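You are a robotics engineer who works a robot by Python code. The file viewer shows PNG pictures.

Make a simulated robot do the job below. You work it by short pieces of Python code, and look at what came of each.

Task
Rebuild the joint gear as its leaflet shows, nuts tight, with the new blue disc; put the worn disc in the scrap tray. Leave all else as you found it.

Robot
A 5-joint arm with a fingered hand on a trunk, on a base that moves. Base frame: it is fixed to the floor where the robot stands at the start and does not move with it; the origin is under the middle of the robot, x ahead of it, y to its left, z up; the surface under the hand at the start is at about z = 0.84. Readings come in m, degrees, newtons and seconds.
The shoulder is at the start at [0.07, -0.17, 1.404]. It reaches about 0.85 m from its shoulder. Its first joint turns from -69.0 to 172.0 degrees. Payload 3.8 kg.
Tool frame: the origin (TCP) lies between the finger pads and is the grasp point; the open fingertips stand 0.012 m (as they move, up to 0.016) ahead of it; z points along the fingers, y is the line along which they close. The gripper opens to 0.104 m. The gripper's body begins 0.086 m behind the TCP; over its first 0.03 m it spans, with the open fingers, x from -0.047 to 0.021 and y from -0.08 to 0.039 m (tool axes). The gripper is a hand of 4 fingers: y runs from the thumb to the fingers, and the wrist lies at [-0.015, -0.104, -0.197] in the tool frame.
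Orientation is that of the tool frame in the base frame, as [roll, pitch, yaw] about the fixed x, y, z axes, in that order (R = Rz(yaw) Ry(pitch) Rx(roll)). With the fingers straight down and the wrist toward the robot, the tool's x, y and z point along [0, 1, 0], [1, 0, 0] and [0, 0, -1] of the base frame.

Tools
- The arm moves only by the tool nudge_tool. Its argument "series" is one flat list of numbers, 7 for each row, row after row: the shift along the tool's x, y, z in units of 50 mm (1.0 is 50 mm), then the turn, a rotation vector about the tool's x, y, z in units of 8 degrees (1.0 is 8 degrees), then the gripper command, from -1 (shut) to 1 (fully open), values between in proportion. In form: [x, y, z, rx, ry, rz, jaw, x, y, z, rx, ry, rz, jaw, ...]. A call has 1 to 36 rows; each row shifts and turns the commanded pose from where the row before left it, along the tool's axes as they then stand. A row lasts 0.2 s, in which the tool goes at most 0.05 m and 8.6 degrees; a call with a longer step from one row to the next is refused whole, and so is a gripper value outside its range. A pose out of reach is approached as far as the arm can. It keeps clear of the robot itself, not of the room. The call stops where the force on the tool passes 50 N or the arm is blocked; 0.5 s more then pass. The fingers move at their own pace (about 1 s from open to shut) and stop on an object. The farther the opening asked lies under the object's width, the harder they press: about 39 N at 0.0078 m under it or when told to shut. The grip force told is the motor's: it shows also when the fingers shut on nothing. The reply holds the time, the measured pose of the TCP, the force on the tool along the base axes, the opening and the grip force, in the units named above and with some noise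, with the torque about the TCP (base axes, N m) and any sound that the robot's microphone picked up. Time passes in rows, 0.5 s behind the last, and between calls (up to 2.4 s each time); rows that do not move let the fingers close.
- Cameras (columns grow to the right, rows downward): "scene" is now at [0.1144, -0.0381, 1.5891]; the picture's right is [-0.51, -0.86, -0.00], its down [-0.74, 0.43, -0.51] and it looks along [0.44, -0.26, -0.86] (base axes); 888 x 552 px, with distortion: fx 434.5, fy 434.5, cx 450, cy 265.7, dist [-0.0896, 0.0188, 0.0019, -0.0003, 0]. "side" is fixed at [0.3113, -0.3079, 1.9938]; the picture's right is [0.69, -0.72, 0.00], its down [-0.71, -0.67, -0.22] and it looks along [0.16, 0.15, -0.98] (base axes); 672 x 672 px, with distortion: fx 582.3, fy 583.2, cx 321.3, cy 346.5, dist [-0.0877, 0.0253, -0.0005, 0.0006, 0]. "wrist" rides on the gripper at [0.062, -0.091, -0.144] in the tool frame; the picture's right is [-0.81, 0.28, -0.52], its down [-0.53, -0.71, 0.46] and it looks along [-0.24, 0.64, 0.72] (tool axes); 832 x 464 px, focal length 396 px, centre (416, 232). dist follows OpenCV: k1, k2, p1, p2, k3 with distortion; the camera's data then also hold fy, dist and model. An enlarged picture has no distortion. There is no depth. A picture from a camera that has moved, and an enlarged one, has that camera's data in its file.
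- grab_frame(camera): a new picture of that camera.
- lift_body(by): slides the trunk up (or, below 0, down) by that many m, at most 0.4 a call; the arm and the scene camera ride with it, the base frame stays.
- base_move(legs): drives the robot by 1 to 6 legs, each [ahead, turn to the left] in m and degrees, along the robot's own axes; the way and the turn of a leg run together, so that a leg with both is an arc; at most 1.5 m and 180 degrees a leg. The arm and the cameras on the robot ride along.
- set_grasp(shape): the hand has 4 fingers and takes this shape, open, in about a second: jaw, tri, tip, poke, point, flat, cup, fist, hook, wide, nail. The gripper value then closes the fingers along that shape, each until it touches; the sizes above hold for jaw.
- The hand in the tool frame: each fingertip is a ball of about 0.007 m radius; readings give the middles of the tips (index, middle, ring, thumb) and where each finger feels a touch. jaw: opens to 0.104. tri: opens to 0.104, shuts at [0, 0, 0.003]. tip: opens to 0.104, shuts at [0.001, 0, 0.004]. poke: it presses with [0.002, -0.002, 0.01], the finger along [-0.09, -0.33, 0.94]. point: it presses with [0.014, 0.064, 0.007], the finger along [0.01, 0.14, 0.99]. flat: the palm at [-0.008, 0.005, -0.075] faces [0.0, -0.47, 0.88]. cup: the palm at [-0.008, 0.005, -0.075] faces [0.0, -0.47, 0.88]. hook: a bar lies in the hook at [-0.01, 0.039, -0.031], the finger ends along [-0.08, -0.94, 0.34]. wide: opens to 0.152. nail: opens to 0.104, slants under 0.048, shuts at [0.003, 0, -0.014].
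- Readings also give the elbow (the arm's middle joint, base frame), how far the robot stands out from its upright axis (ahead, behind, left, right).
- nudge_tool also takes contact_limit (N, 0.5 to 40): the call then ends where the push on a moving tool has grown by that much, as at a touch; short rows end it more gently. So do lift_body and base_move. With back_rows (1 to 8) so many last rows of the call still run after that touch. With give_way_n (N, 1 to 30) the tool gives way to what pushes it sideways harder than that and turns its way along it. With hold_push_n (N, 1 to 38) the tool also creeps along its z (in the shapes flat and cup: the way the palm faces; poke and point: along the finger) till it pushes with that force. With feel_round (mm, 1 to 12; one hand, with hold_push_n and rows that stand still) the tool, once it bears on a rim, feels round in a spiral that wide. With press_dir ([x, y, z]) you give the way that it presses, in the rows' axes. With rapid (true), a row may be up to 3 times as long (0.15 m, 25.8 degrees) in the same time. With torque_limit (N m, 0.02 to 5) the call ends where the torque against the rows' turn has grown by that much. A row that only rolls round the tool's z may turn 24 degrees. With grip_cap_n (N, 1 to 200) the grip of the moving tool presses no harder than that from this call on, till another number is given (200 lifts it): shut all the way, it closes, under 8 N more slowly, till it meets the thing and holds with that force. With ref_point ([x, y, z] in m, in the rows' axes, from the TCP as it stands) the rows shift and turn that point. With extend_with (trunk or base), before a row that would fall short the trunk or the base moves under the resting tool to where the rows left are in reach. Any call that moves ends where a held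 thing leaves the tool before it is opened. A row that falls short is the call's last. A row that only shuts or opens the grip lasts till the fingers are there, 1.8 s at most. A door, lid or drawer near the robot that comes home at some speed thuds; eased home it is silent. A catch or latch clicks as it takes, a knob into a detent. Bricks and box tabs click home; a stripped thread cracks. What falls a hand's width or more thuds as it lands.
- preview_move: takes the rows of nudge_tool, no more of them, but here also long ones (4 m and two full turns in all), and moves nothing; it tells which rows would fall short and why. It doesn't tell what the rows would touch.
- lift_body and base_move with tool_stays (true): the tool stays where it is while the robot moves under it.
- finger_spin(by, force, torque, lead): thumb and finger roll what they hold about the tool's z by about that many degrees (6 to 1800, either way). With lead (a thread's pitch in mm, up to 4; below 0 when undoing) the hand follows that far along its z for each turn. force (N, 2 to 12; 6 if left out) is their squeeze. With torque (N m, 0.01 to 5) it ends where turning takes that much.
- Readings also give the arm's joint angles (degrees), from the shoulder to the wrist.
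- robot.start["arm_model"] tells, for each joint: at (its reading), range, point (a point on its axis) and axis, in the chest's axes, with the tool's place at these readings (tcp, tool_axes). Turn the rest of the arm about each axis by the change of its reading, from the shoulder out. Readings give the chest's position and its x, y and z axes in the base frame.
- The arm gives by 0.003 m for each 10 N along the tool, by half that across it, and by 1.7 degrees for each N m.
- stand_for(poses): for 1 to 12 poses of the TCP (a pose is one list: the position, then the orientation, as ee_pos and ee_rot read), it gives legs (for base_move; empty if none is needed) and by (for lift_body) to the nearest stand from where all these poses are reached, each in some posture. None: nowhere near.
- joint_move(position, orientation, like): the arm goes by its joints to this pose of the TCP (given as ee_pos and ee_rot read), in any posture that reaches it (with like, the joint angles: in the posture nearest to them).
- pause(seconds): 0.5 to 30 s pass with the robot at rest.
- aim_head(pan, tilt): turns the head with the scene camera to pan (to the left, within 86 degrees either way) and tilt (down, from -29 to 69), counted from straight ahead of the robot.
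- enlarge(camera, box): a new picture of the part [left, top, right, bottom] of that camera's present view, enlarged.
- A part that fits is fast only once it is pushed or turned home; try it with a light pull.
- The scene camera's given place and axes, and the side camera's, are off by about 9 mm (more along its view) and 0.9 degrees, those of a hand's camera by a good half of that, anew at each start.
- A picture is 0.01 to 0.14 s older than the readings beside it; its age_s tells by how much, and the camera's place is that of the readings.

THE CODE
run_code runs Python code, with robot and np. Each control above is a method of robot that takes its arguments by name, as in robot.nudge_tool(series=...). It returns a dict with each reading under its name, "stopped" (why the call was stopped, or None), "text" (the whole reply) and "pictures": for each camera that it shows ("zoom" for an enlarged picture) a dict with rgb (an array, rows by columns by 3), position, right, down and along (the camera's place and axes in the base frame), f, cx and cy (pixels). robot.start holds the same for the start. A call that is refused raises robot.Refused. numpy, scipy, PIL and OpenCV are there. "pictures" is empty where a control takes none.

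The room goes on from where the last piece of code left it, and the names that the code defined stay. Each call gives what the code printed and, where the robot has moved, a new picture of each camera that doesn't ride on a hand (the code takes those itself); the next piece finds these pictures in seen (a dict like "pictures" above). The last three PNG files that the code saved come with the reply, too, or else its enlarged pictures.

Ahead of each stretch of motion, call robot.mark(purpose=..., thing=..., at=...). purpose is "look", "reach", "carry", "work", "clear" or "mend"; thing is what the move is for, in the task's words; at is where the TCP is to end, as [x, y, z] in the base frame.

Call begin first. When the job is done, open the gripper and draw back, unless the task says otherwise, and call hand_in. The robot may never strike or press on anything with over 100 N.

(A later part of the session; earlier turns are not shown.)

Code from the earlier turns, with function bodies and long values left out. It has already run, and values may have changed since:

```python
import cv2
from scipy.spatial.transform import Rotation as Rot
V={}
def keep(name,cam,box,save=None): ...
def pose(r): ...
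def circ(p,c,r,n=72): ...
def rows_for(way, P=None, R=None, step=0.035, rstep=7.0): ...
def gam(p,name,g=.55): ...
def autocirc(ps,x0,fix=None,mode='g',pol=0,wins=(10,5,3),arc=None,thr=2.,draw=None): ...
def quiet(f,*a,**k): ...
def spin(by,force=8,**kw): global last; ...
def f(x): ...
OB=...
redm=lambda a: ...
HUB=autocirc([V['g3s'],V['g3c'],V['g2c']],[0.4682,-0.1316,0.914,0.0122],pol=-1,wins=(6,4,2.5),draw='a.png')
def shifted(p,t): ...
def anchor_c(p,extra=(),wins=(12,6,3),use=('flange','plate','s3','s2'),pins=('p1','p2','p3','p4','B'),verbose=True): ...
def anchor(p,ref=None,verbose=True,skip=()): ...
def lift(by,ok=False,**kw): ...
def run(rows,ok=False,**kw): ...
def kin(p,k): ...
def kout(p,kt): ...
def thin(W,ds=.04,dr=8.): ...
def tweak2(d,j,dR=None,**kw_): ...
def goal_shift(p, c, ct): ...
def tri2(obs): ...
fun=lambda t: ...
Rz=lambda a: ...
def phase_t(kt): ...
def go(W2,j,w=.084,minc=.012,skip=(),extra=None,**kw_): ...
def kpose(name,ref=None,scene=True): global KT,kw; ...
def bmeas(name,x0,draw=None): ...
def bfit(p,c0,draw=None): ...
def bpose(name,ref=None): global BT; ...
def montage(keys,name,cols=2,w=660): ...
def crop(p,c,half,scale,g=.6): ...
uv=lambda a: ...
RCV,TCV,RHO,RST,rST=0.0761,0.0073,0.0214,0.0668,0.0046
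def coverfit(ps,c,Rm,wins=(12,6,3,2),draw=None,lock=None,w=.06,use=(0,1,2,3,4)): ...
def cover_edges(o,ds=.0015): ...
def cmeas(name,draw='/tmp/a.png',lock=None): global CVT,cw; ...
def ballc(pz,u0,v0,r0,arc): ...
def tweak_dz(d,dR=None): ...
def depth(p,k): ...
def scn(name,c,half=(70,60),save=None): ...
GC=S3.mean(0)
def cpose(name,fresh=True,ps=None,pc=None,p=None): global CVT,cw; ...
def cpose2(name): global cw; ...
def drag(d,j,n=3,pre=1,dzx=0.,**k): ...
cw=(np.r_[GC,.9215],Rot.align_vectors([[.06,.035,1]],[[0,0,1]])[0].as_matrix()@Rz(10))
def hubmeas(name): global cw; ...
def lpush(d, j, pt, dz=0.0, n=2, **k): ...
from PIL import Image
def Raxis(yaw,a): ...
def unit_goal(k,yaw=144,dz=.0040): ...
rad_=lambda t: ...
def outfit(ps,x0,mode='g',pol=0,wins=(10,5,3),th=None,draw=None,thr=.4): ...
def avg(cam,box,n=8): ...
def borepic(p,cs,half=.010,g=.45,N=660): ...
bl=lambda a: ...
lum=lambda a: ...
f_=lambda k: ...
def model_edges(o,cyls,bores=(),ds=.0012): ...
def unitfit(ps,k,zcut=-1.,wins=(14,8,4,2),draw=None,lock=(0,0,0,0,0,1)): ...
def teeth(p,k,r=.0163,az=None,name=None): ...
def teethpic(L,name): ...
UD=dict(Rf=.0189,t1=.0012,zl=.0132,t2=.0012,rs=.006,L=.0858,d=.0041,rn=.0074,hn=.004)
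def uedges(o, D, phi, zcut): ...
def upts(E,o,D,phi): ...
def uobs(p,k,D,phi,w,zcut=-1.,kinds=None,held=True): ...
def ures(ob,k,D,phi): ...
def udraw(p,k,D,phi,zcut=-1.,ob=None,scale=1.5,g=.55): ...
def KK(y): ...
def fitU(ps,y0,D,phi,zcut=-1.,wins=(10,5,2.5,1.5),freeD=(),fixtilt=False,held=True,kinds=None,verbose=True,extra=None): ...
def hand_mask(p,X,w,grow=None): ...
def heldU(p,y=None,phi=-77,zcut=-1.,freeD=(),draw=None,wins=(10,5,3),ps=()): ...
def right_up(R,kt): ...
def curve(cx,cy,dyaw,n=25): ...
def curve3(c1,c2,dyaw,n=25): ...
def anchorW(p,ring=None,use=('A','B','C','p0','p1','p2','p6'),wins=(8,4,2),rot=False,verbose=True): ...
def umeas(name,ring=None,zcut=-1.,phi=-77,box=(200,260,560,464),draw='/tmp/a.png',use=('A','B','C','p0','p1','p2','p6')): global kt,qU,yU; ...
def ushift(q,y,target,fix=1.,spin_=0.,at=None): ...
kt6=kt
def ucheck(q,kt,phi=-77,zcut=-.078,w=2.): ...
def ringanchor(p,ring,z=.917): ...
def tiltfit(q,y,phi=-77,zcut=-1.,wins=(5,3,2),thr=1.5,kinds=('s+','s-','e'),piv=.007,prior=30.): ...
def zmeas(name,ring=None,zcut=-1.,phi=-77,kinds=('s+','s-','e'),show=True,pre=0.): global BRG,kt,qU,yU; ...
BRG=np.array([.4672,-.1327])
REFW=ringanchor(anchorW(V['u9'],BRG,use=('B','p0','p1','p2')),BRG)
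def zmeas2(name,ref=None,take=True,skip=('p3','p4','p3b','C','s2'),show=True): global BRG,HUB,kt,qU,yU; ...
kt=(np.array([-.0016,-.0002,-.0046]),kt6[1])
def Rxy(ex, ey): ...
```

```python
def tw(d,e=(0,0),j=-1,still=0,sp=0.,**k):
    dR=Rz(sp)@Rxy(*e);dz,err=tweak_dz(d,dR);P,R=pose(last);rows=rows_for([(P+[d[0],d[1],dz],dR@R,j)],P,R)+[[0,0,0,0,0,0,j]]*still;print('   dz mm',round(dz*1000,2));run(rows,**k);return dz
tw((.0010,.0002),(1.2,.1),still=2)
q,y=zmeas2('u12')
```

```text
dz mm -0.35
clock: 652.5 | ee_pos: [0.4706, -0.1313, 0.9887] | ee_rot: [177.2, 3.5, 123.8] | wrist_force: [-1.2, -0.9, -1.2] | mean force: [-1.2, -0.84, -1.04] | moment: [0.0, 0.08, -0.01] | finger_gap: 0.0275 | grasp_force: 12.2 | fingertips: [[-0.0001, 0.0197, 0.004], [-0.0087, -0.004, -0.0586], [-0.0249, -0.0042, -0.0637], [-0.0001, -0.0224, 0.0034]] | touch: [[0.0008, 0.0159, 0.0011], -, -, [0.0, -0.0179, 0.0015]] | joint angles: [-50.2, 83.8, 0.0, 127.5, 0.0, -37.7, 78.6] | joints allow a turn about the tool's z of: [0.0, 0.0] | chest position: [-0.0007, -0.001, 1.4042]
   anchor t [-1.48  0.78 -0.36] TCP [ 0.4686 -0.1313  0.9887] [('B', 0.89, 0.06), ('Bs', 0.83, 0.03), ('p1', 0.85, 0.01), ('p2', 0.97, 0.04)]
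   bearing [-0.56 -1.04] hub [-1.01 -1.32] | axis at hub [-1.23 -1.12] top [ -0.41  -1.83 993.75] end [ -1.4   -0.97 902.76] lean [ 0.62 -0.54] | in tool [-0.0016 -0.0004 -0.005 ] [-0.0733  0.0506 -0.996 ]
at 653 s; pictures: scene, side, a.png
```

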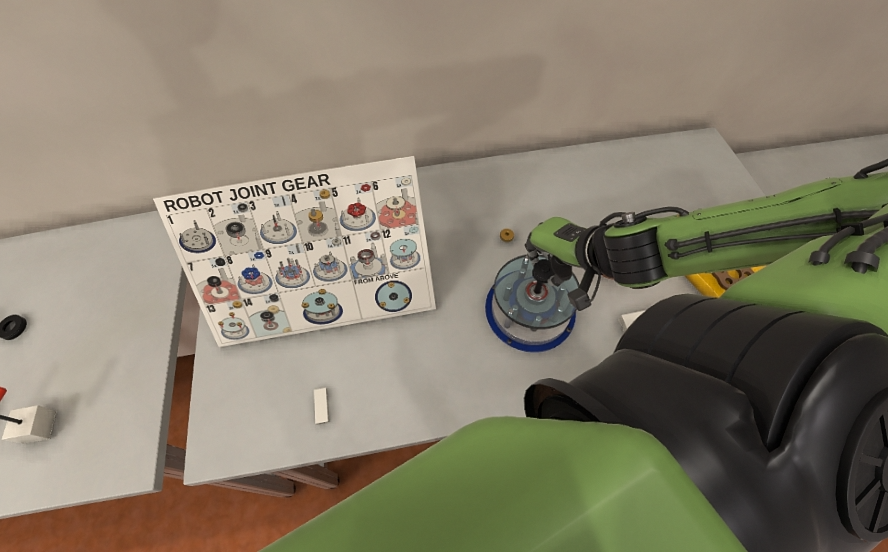

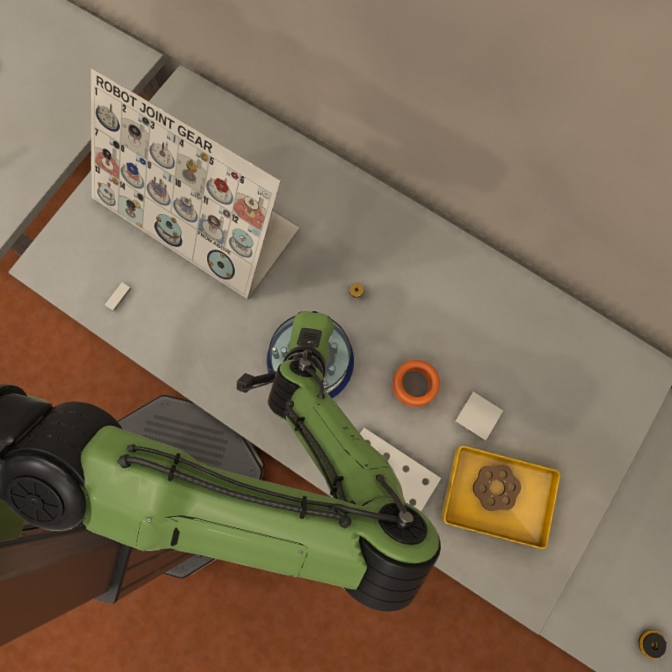

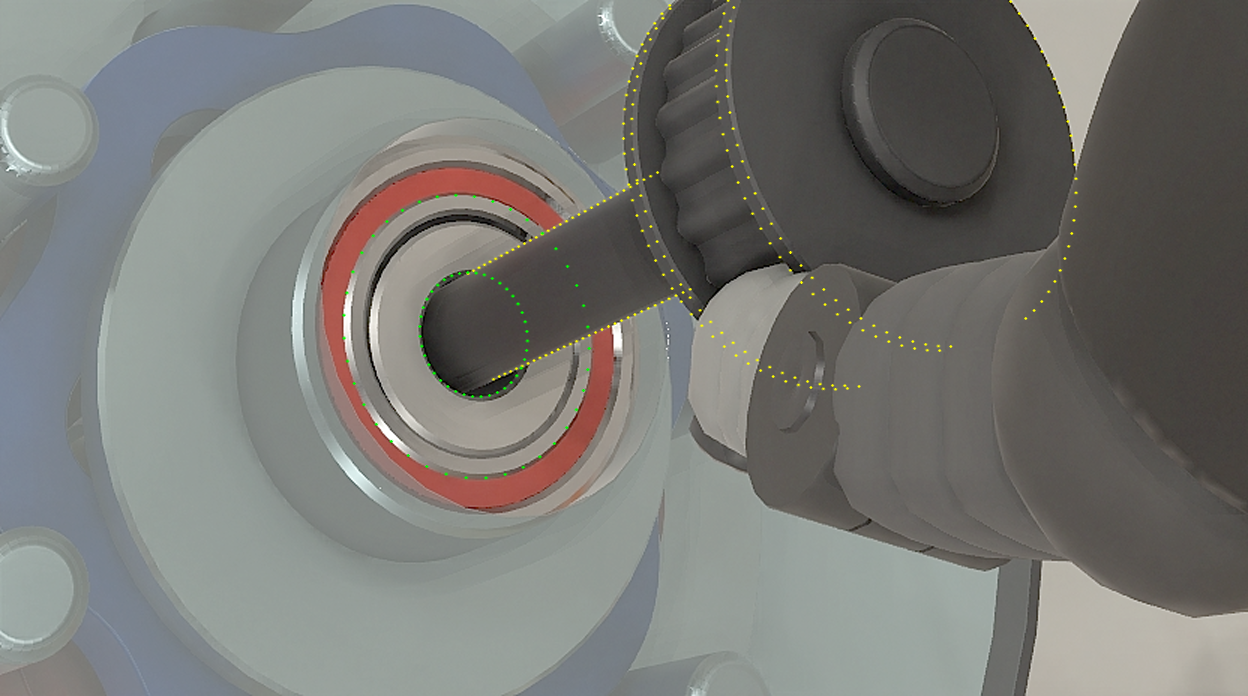

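```python
def bluemeas(p,x0=(.468,-.1297),th=(55,250),draw=None):
    return outfit([p],[*x0,.896,41.65],mode='blue',pol=-1,wins=(8,4,2),th=np.radians(np.linspace(*th,300)),thr=.6,draw=draw)
for k in ('u9','u10b','u11','u12'):
    q=anchor(V[k],REFW,verbose=False,skip=('p3','p4','p3b','C','s2'));print(k);xb=bluemeas(q,draw='/tmp/a.png')
    xf=autocirc([q],[*HUB,.9022,.0355],fix={2:.9022,3:.0355},wins=(8,4,2),thr=1.,arc=(70,290));print('   carrier',((xf[:2]-GC)*1000).round(2))
pc=scn('u12c',[*GC,.9],(75,62));qc=anchor_c(pc,use=('flange','s3','s2'));k_=coverfit([qc],*cw,w=.03,use=(0,),lock=[0,0,0,0,0,1],wins=(14,8,4,2),draw='/tmp/b.png')
H=k_[0]+np.array([[RST*np.cos(a),RST*np.sin(a),-.0037] for a in np.radians([0,120,240])])@k_[1].T;print('under z',H[:,2].round(4),'centre',((H[:,:2].mean(0)-GC)*1000).round(2))
```

```text
u9
   outline [ 0.4675 -0.1297  0.896  41.3502] rel [-1.68  1.22] 145 / 235
   circ [ 0.4671 -0.1333  0.9022  0.0355] inliers 67 / 82
   carrier [-2.02 -2.34]
u10b
   outline [ 0.4676 -0.1297  0.896  41.2569] rel [-1.57  1.22] 137 / 228
   circ [ 0.4663 -0.1332  0.9022  0.0355] inliers 57 / 100
   carrier [-2.82 -2.31]
u11
   outline [ 0.4675 -0.1297  0.896  41.4528] rel [-1.66  1.26] 132 / 213
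   circ [ 0.4664 -0.1331  0.9022  0.0355] inliers 57 / 90
   carrier [-2.7  -2.13]
u12
   outline [ 0.4675 -0.1297  0.896  41.4132] rel [-1.6   1.24] 154 / 235
   circ [ 0.4675 -0.1324  0.9022  0.0355] inliers 66 / 107
   carrier [-1.62 -1.46]
   t mm [ 0.08 -0.28 -0.44] [(50, 90, 0.13), (21, 30, 0.02), (22, 30, 0.01)]
   cover [ 0.4687 -0.1309  0.9222] axis [0.071 0.03  0.997] az 9.96 [(191, 205), (0, 0), (0, 0), (0, 0), (0, 0)] 
under z [0.9135 0.92   0.922 ] centre [-0.7  -0.04]
at 653 s; pictures: a.png, b.png
```

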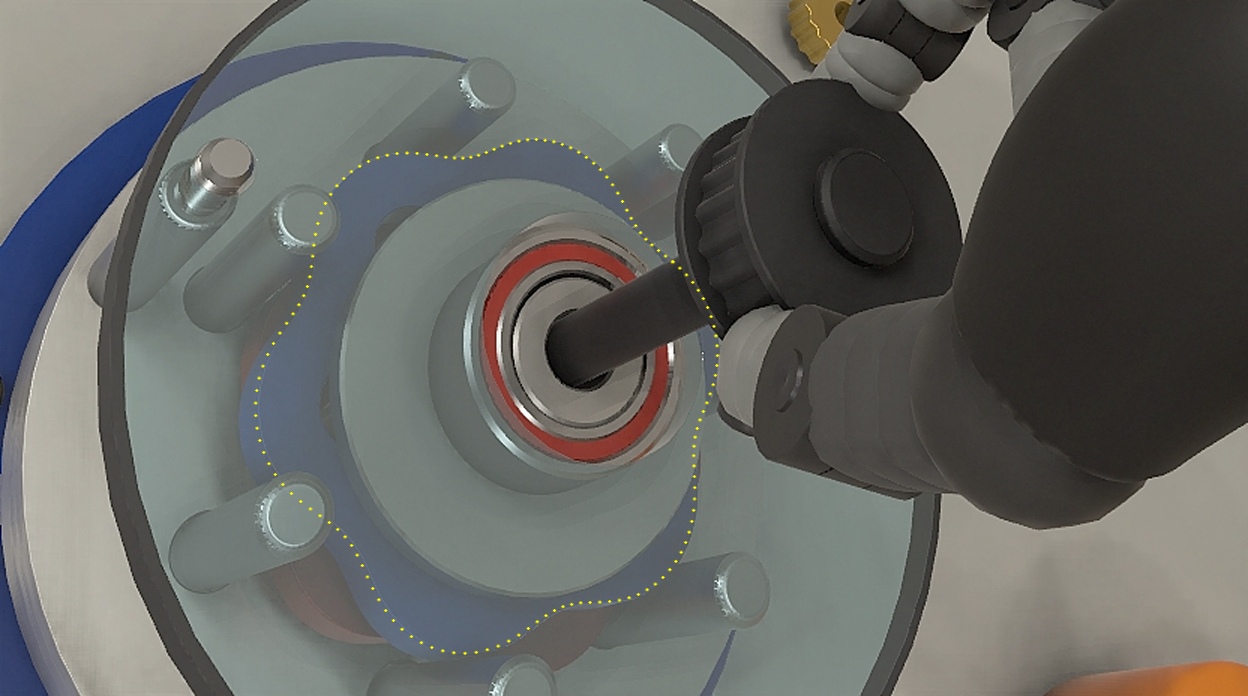

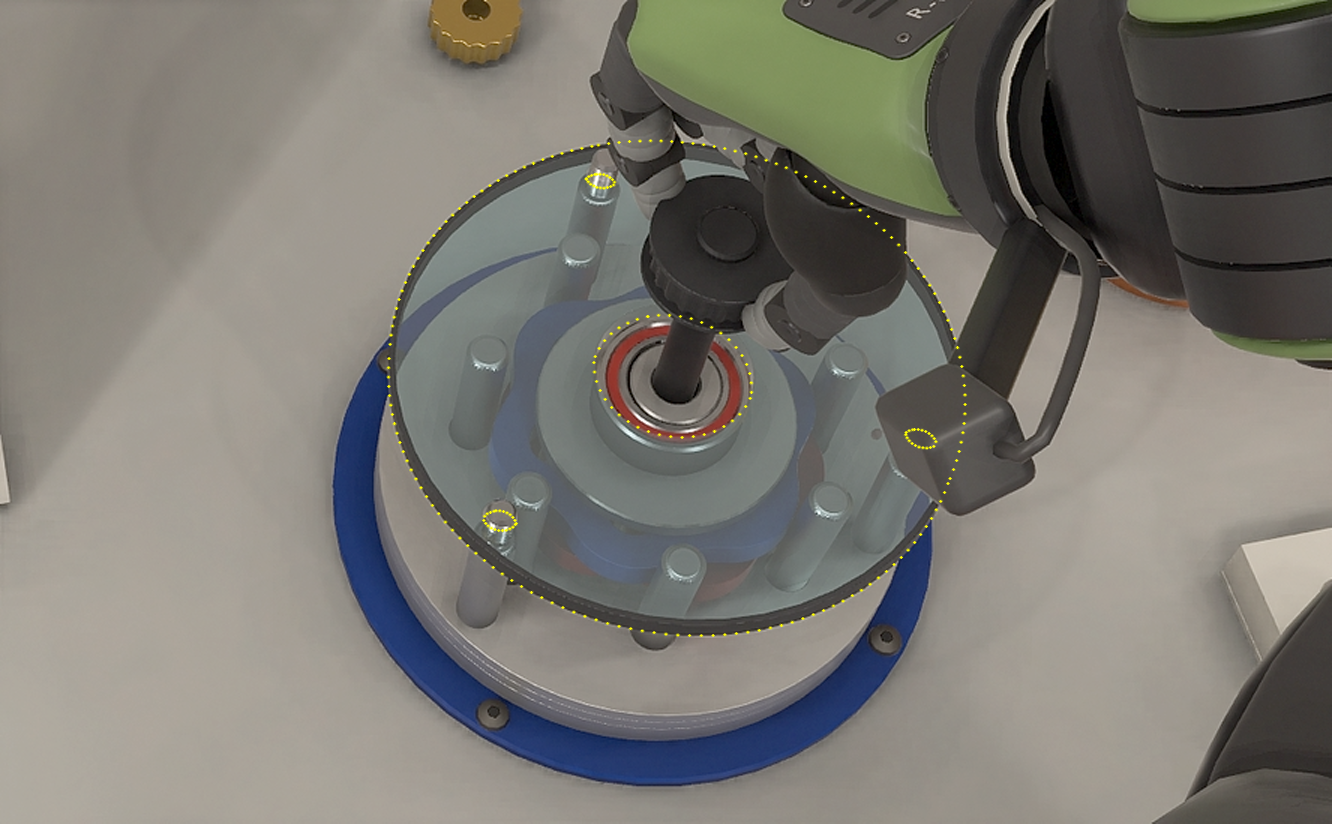

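```python
def rep(name):
    q,y=zmeas2(name);xb=quiet(bluemeas,q);xf=quiet(autocirc,[q],[*HUB,.9022,.0355],fix={2:.9022,3:.0355},wins=(8,4,2),thr=1.,arc=(70,290))
    print('   blue moved',((xb[:2]-GC)*1000-[-1.6,1.23]).round(2),'carrier',((xf[:2]-GC)*1000+[.42,.12]).round(2));return q,y
tw((0,0),(.75,-.65),still=2,grip_cap_n=24)
q,y=rep('u13')
```

```text
dz mm 1.72
clock: 653.3 | ee_pos: [0.4699, -0.1308, 0.9904] | ee_rot: [177.0, 4.5, 123.8] | wrist_force: [-0.4, -0.9, -2.3] | mean force: [-0.62, -0.57, -0.84] | moment: [-0.03, 0.03, -0.02] | finger_gap: 0.024 | grasp_force: 24.1 | fingertips: [[0.0004, 0.0204, 0.0035], [-0.0087, -0.004, -0.0586], [-0.0249, -0.0042, -0.0637], [0.0012, -0.0222, 0.0033]] | touch: [[0.0009, 0.0169, 0.0017], -, -, [-0.0001, -0.0169, 0.0015]] | joint angles: [-49.6, 82.6, 0.0, 128.2, 0.0, -39.0, 76.8] | joints allow a turn about the tool's z of: [0.0, 0.0] | chest position: [0.0006, -0.0014, 1.4044]
   anchor t [-1.13  0.26 -1.  ] TCP [ 0.4697 -0.1314  0.9895] [('B', 0.84, 0.09), ('Bb', 0.95, 0.08), ('p1', 0.85, 0.09), ('p2', 0.96, 0.05)]
   bearing [ 0.87 -0.07] hub [ 0.55 -0.22] | axis at hub [ 0.03 -1.8 ] top [  1.29  -1.06 994.97] end [ -0.2   -1.93 903.99] lean [0.94 0.55] | in tool [-0.0013  0.0006 -0.0053] [-0.0775  0.0726 -0.9943]
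   blue moved [ 0.36 -0.03] carrier [ 0.46 -0.2 ]
at 653 s; pictures: scene, side, a.png
```

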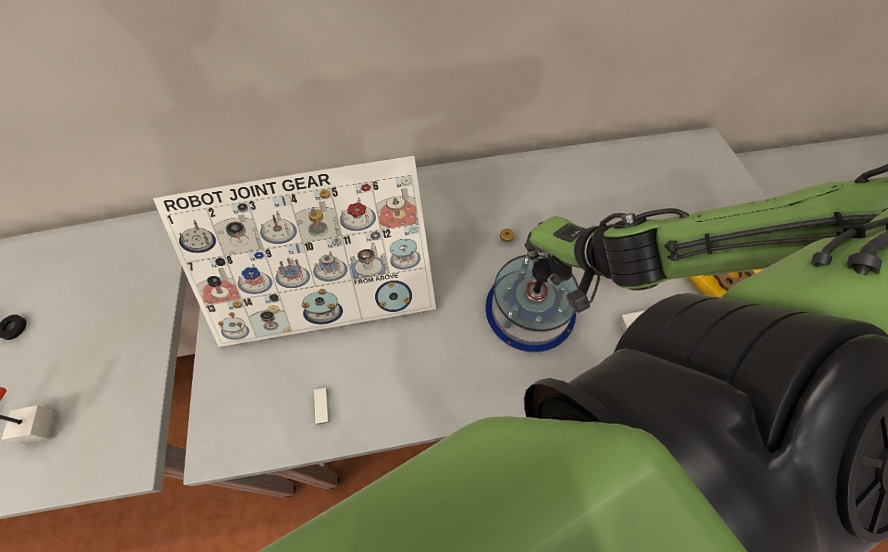

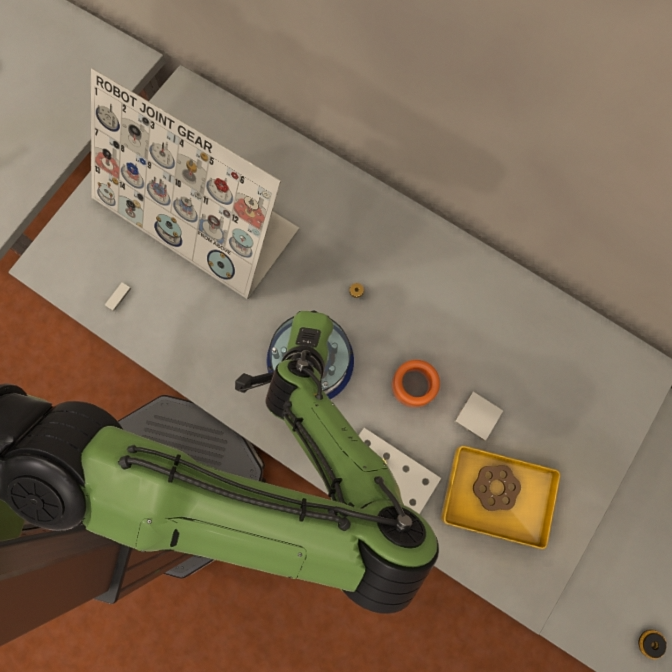

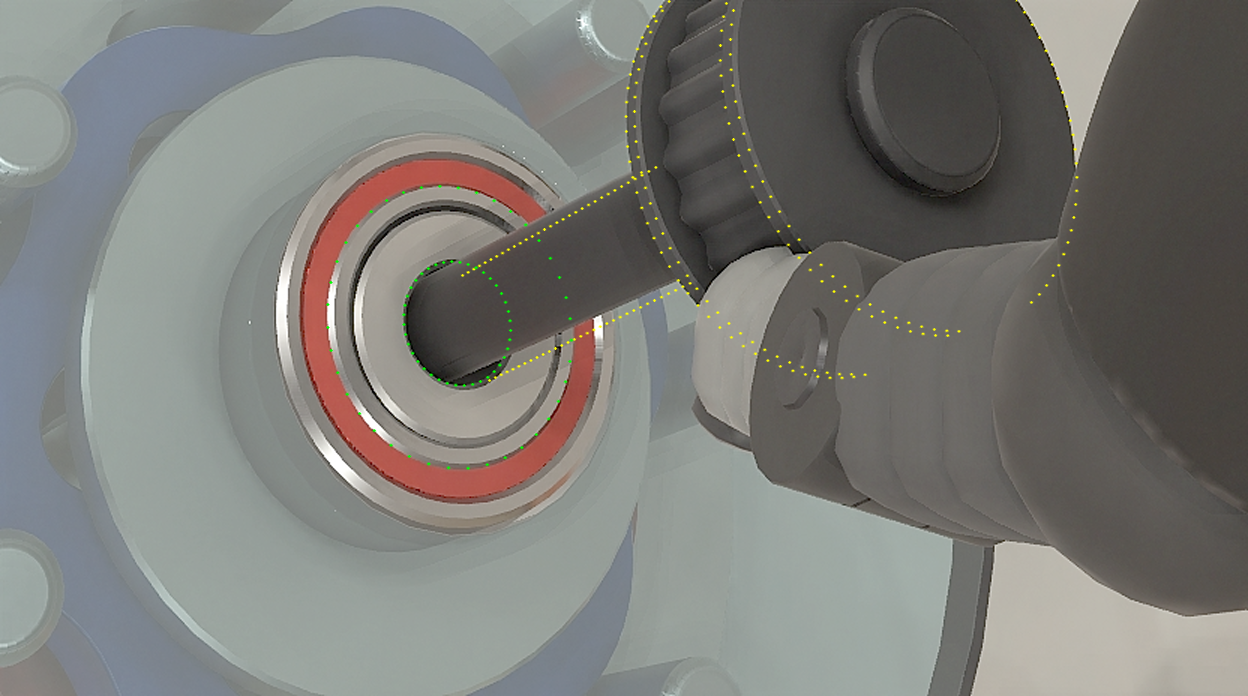

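```python
def covz(name,draw='/tmp/b.png'):
    global cw
    pc=scn(name,[*GC,.9],(75,62));qc=anchor_c(pc,use=('flange','s3','s2'));k_=coverfit([qc],*cw,w=.03,use=(0,),lock=[0,0,0,0,0,1],wins=(20,14,8,4,2),draw=draw)
    H=k_[0]+np.array([[RST*np.cos(a),RST*np.sin(a),-.0037] for a in np.radians([0,120,240])])@k_[1].T;print('   under z',H[:,2].round(4),'centre',((H[:,:2].mean(0)-GC)*1000).round(2));return qc,k_
cw=(np.r_[GC,.916],Rz(10));qc,k_=covz('u13c')
def refit(q,z,y,wins=(14,8,4,2,1.5)):
    global kt,yU
    zc=max(-.078,.9183-y[2]+.004)
    y,D,obs=fitU([q,z],y,UD,-77,zcut=zc,wins=wins,kinds=('tf','lb','tb','s+','s-'),verbose=True);k=KK(y);kt=kin(q,k);yU=y
    s=(k[0][2]-.9183)/k[1][2,2];ax=k[0]-k[1][:,2]*s;print('   axis at hub',((ax[:2]-GC)*1000).round(2),'in tool',kt[0].round(4),kt[1][:,2].round(4));Image.fromarray(udraw(z,k,UD,-77,zc)).save('/tmp/a.png');return y
z=shifted(V['u13z'],np.array(q['position'])-V['u13']['position']);y0=y.copy();y0[3:]=(y0[:2]-(HUB+[.0003,.0002]))/(y0[2]-.9183);y=refit(q,z,y0)
gam(V['u13'],'/tmp/c.png',.7)
```

```text
t mm [-0.18 -0.48 -0.43] [(52, 89, 0.11), (18, 30, 0.06), (22, 30, -0.04)]
   cover [ 0.4686 -0.1308  0.9172] axis [ 0.01  -0.004  1.   ] az 10.0 [(196, 212), (0, 0), (0, 0), (0, 0), (0, 0)] 
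   under z [0.9128 0.9141 0.9134] centre [-0.54  0.18]
   unit [ 0.4705 -0.1322  0.9949] lean deg [ 0.51 -0.85] end [ 0.4697 -0.1308  0.9039] {} {'tf': (36, 0.0, 0.12), 'tb': (36, 0.01, 0.07), 'lb': (33, -0.01, 0.11), 's+': (61, 0.01, 0.24), 's-': (56, -0.02, 0.15)}
   axis at hub [ 0.66 -0.11] in tool [-0.0015  0.0005 -0.0052] [-0.0935  0.0527 -0.9942]
at 653 s; pictures: b.png, a.png, c.png
```

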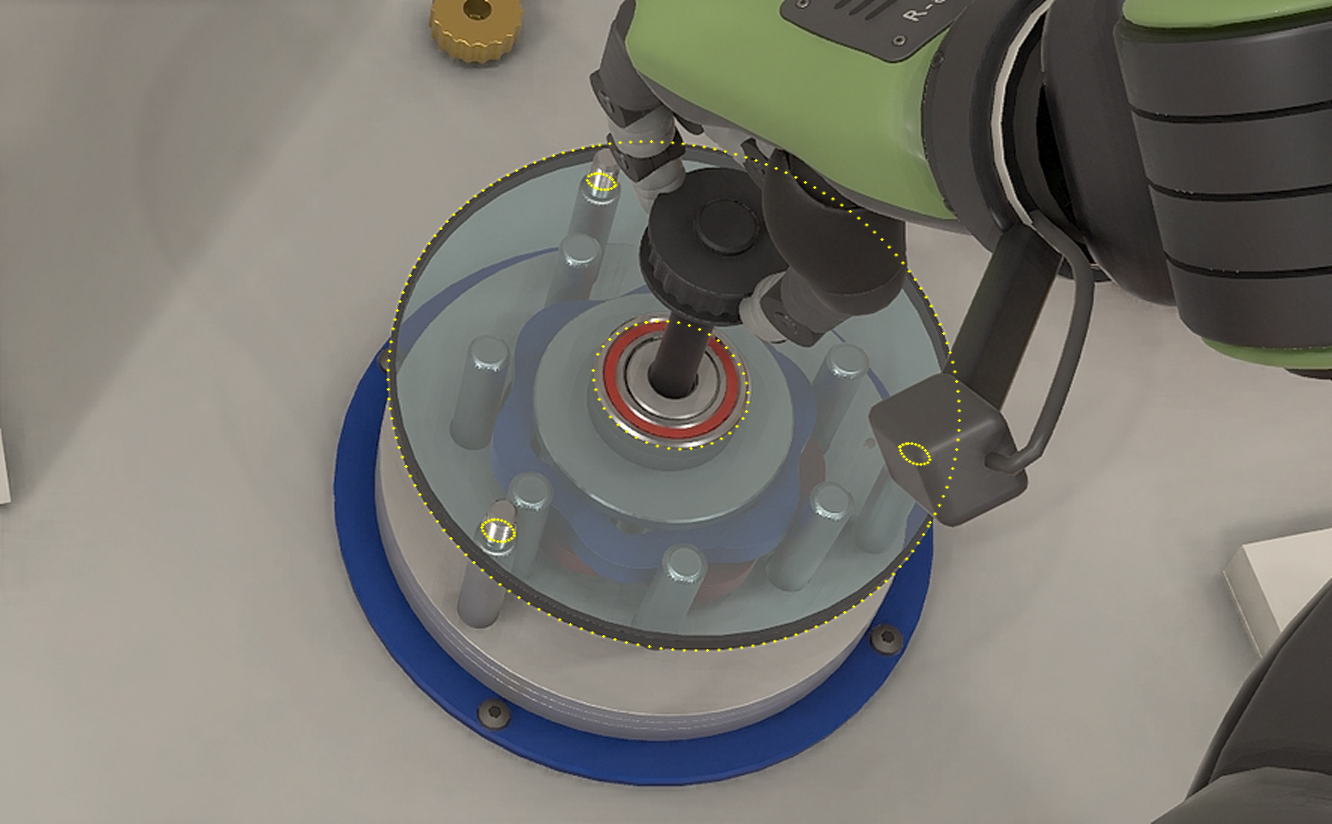

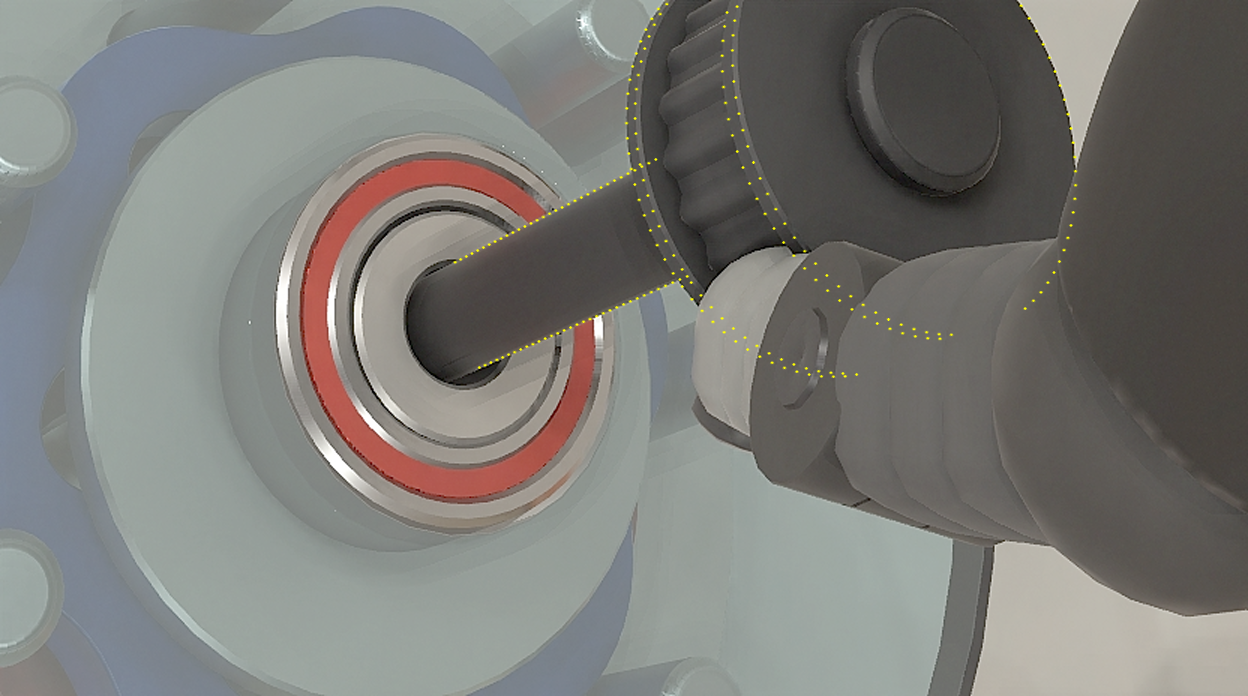

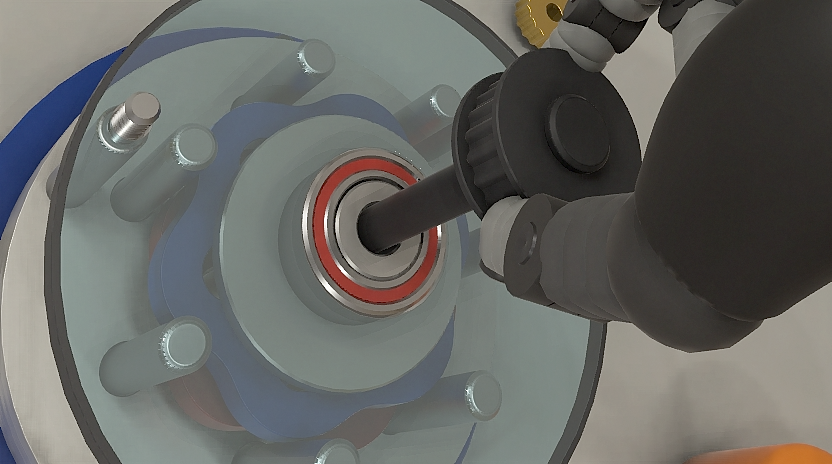

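```python
OB['gear']=('c',GC.copy(),.077,.921)
def rep(name):
    global BRG,HUB
    p=keep(name,'wrist',(200,260,560,464));q=anchor(p,REFW,skip=SKIPA);t=np.array(q['position'])-p['position'];z=shifted(keep(name+'z','wrist',ZBOX),t)
    a=quiet(autocirc,[z],[*BRG,.917,.0151],fix={2:.917,3:.0151},mode=redm,pol=1,wins=(24,12,6,3));d=a[:2]-BRG;BRG=a[:2].copy()
    o=np.array(q['position'])[:2]-GC;a0=np.degrees(np.arctan2(o[1],o[0]))
    hb=quiet(autocirc,[z],[*(HUB+d),.9183,.0066],fix={2:.9183,3:.0066},wins=(10,5,2),arc=(a0-90,a0+90),pol=1);HUB=hb[:2].copy()
    k=kout(q,kt);y0=np.r_[k[0],(k[0][:2]-HUB)/(k[0][2]-.9183)];y=quiet(refit,q,z,y0);k=KK(y);e=k[0]-k[1][:,2]*UD['L'];s=(k[0][2]-.9183)/k[1][2,2];ax=k[0]-k[1][:,2]*s
    xb=quiet(bluemeas,q,th=(a0-125,a0+70));xf=quiet(autocirc,[q],[*HUB,.9022,.0355],fix={2:.9022,3:.0355},wins=(8,4,2),thr=1.,arc=(a0-110,a0+110));r_=lambda v:((np.array(v[:2])-GC)*1000).round(2)
    print('   bearing',r_(BRG),'hub',r_(HUB),'flange',r_(xf),'blue',r_(xb),'| top',r_(k[0]),round(k[0][2],4),'axis at hub',r_(ax),'end',r_(e),round(e[2],4),'lean',np.degrees(y[3:]).round(2),'| tool',kt[0].round(4),kt[1][:,2].round(4));return q,y
SKIPA=('p3','p4','p3b','C','s2');ZBOX=(325,300,465,430)
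tw((-.0017,.0004),(-1.24,-.83),still=2)
q,y=rep('u14')
```

```text
dz mm 3.11
clock: 654.1 | ee_pos: [0.4665, -0.1313, 0.9938] | ee_rot: [177.9, 4.2, 124.0] | wrist_force: [1.4, 0.3, -0.5] | mean force: [0.77, -0.02, -0.96] | moment: [0.02, -0.03, 0.0] | finger_gap: 0.0239 | grasp_force: 23.8 | fingertips: [[0.0004, 0.0204, 0.0035], [-0.0087, -0.004, -0.0586], [-0.0249, -0.0042, -0.0637], [0.0012, -0.0209, 0.0034]] | touch: [[0.0004, 0.0174, 0.0036], -, -, [0.0004, -0.0174, 0.0009]] | joint angles: [-50.7, 85.3, 0.0, 128.6, 0.0, -39.4, 79.6] | joints allow a turn about the tool's z of: [0.0, 0.0] | chest position: [0.0004, -0.0013, 1.406]
   anchor t [-0.27  0.81 -0.32] TCP [ 0.4671 -0.1308  0.9933] [('B', 0.82, 0.03), ('Bb', 0.92, 0.03), ('p1', 0.85, 0.03), ('p2', 0.96, 0.05)]
   bearing [ 0.15 -0.53] hub [-0.37 -1.  ] flange [-0.72 -0.83] blue [-1.31  1.2 ] | top [-0.19 -0.52] 0.9983 axis at hub [-2.6  -0.74] end [-2.93 -0.77] 0.9074 lean [1.73 0.15] | tool [-0.0019  0.0013 -0.0049] [-0.0884  0.0641 -0.994 ]
at 654 s; pictures: scene, side, a.png
```

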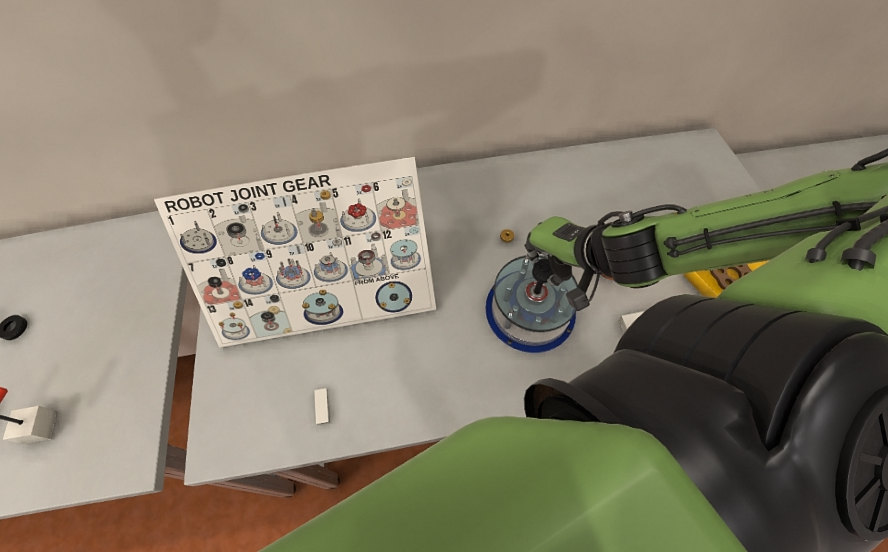

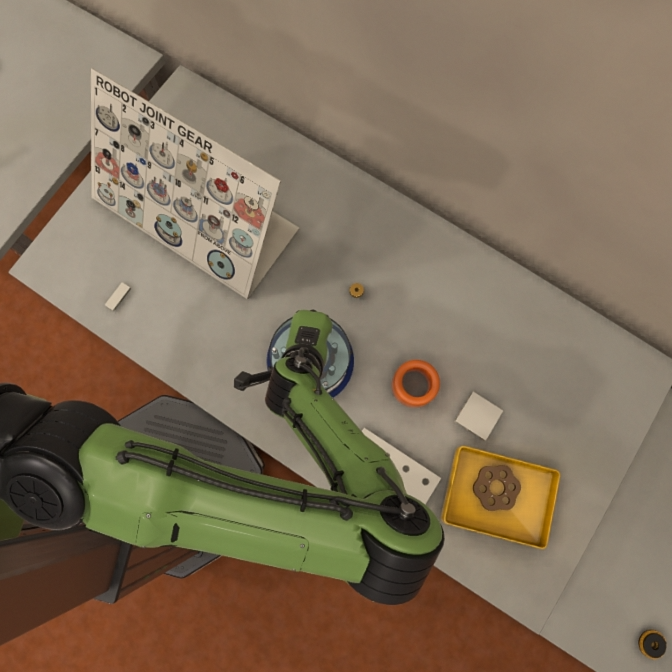

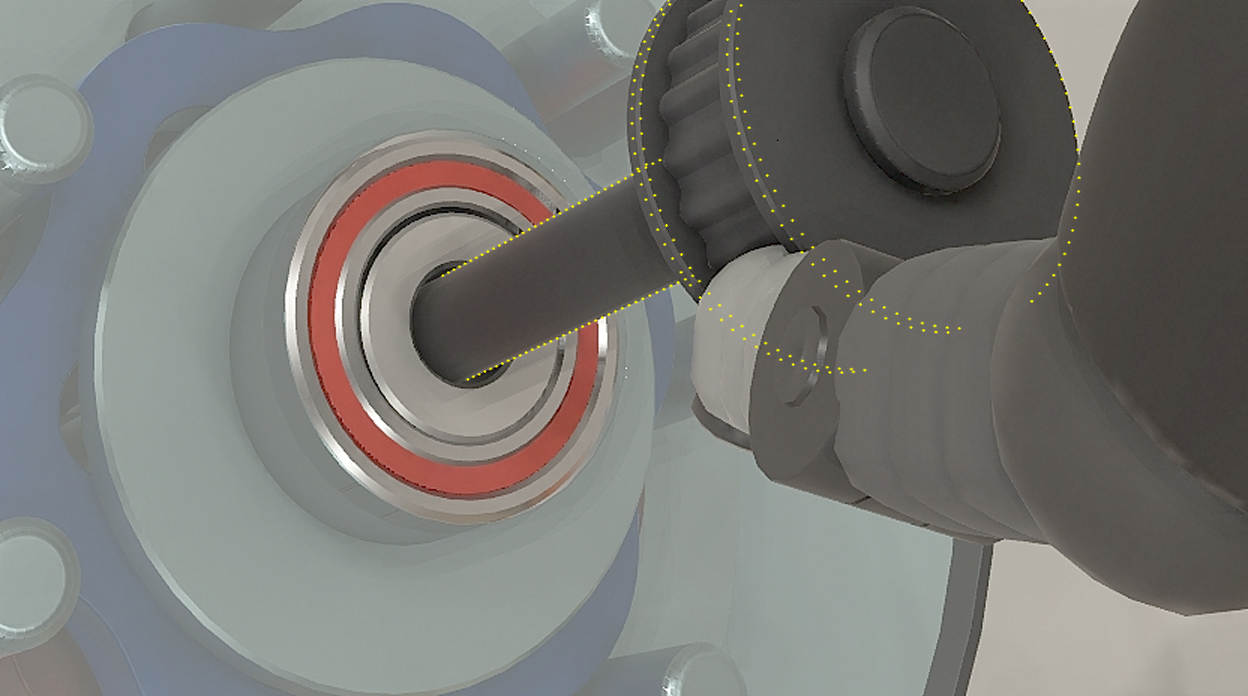

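```python
tw((.0005,-.0005),(.45,-.1),still=2)
q,y=rep('u15')
lift(-.018,ok=True,contact_limit=3)
q,y=rep('u16')
```

```text
dz mm -0.24
clock: 654.8 | ee_pos: [0.4687, -0.1306, 0.994] | ee_rot: [178.2, 4.6, 124.0] | wrist_force: [0.6, 0.6, -1.1] | mean force: [0.46, -0.1, -0.88] | moment: [0.01, -0.02, -0.01] | finger_gap: 0.0239 | grasp_force: 24.1 | fingertips: [[0.0004, 0.0204, 0.0035], [-0.0087, -0.004, -0.0586], [-0.0249, -0.0042, -0.0637], [0.0012, -0.0209, 0.0034]] | touch: [[0.0004, 0.0164, 0.0026], -, -, [0.0003, -0.0172, 0.0007]] | joint angles: [-50.9, 86.1, 0.0, 128.9, 0.0, -40.0, 80.1] | joints allow a turn about the tool's z of: [0.0, 0.0] | chest position: [0.0003, 0.0004, 1.4053]
   anchor t [ 0.56 -0.71  0.16] TCP [ 0.4683 -0.1311  0.9928] [('B', 0.86, 0.09), ('Bb', 0.91, 0.13), ('p1', 0.83, 0.04), ('p2', 0.95, 0.06)]
   bearing [ 0.03 -0.61] hub [-0.52 -1.18] flange [-0.92 -0.92] blue [-1.29  1.12] | top [ 1.01 -0.91] 0.9979 axis at hub [-2.7  -0.86] end [-3.23 -0.85] 0.907 lean [ 2.67 -0.04] | tool [-0.002   0.0013 -0.0049] [-0.1063  0.0683 -0.992 ]
clock: 656.4 | ee_pos: [0.4685, -0.133, 0.9768] | ee_rot: [178.0, 4.5, 124.0] | wrist_force: [0.1, -0.3, -0.3] | moment: [0.01, -0.01, 0.02] | finger_gap: 0.0239 | grasp_force: 23.6 | fingertips: [[0.0004, 0.0204, 0.0035], [-0.0087, -0.004, -0.0586], [-0.0249, -0.0042, -0.0637], [0.0012, -0.0209, 0.0034]] | touch: [[0.0, 0.0169, 0.0031], -, -, [0.0003, -0.0172, 0.0016]] | joint angles: [-50.7, 85.4, 0.0, 128.5, 0.0, -39.5, 79.5] | chest position: [-0.0004, -0.0018, 1.3885]
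   anchor t [-0.3  -0.5   0.78] TCP [ 0.4685 -0.1314  0.9755] [('B', 0.85, 0.04), ('Bb', 0.91, 0.77), ('p1', 0.81, 0.12), ('p2', 0.95, 0.03)]
   bearing [ 0.12 -0.65] hub [-0.44 -0.97] flange [-0.99 -1.07] blue [-1.22  1.34] | top [ 0.73 -1.05] 0.9811 axis at hub [-2.28 -1.12] end [-3.62 -1.15] 0.8903 lean [2.74 0.06] | tool [-0.0017  0.001  -0.0055] [-0.1023  0.0761 -0.9918]
at 656 s; pictures: scene, side, a.png
```

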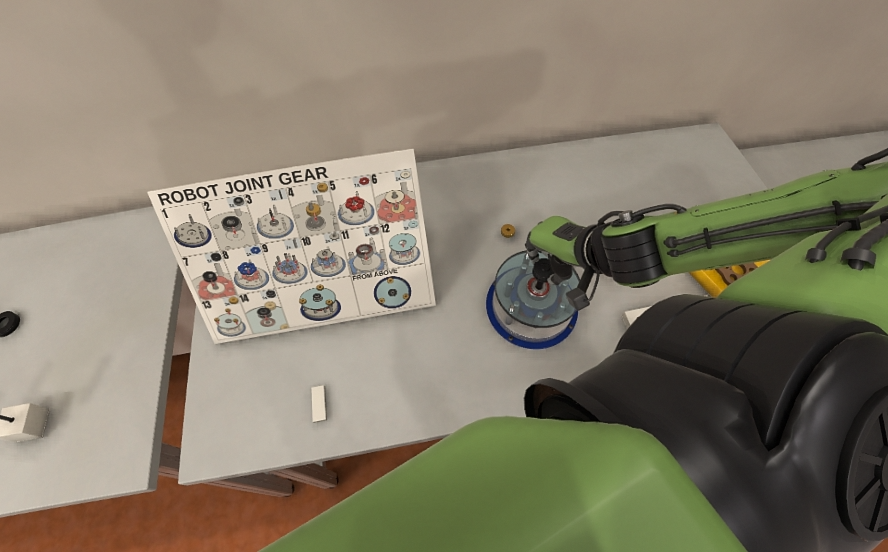

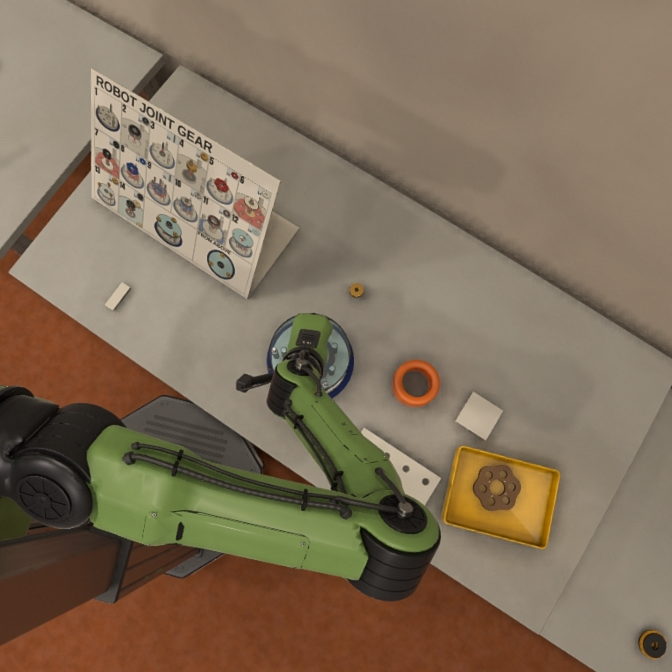

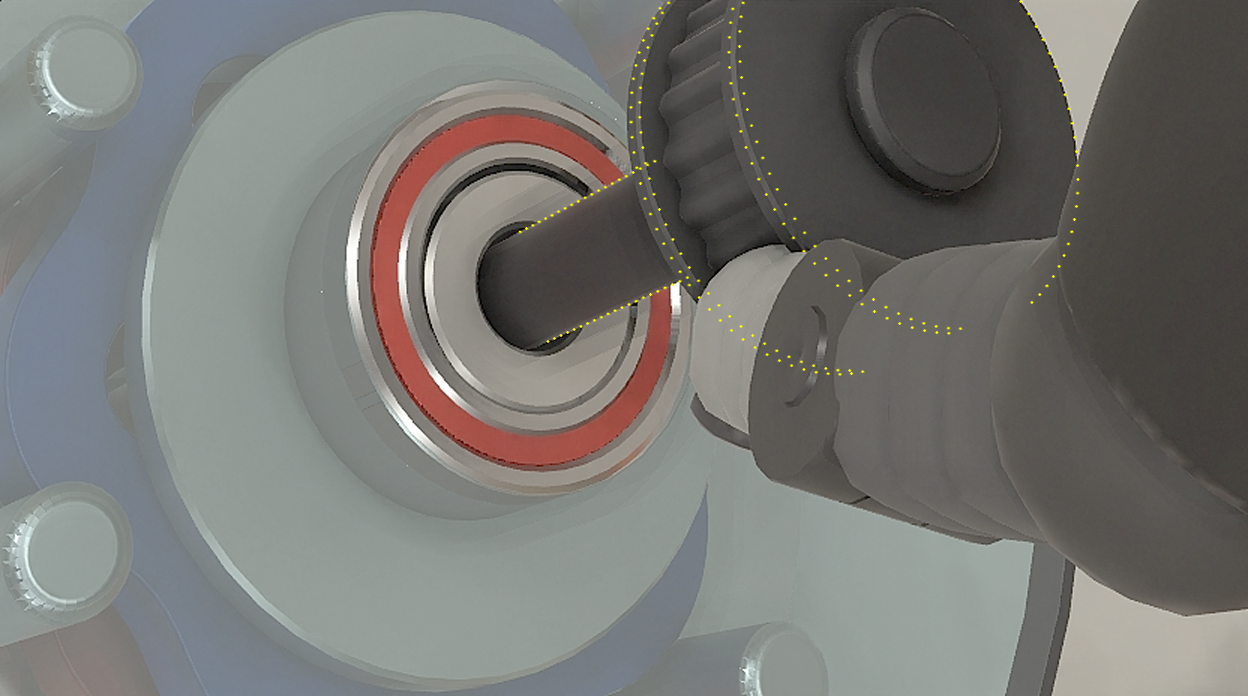

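```python
lift(-.014,ok=True,contact_limit=4)
q,y=rep('u17')
```

```text
clock: 657.7 | ee_pos: [0.4687, -0.1298, 0.9715] | ee_rot: [178.0, 4.5, 124.0] | wrist_force: [-0.5, -0.1, -0.8] | moment: [-0.01, -0.01, -0.01] | finger_gap: 0.0233 | grasp_force: 24.0 | fingertips: [[0.0002, 0.0193, 0.0046], [-0.0087, -0.004, -0.0586], [-0.0249, -0.0042, -0.0637], [0.0014, -0.0217, 0.0033]] | touch: [[-0.0005, 0.0155, 0.0032], -, -, [0.0007, -0.0164, 0.0022]] | joint angles: [-50.8, 85.7, 0.0, 128.6, 0.0, -39.7, 79.7] | chest position: [0.0004, -0.0003, 1.3833] | stopped: the force on the tool changed by as much as was asked; the commanded pose is now the measured one
   anchor t [-0.14 -0.55  0.67] TCP [ 0.4686 -0.1314  0.9704] [('B', 0.81, 0.08), ('Bb', 0.9, 1.09), ('p2', 0.94, 0.05)]
   bearing [-0.01 -0.12] hub [-0.82 -0.5 ] flange [-1.23 -0.4 ] blue [-1.4   1.63] | top [ 1.21 -1.48] 0.9758 axis at hub [-1.79 -0.81] end [-3.53 -0.42] 0.8849 lean [ 2.98 -0.67] | tool [-0.0022  0.0011 -0.0052] [-0.1182  0.0704 -0.9905]
at 658 s; pictures: scene, side, a.png
```

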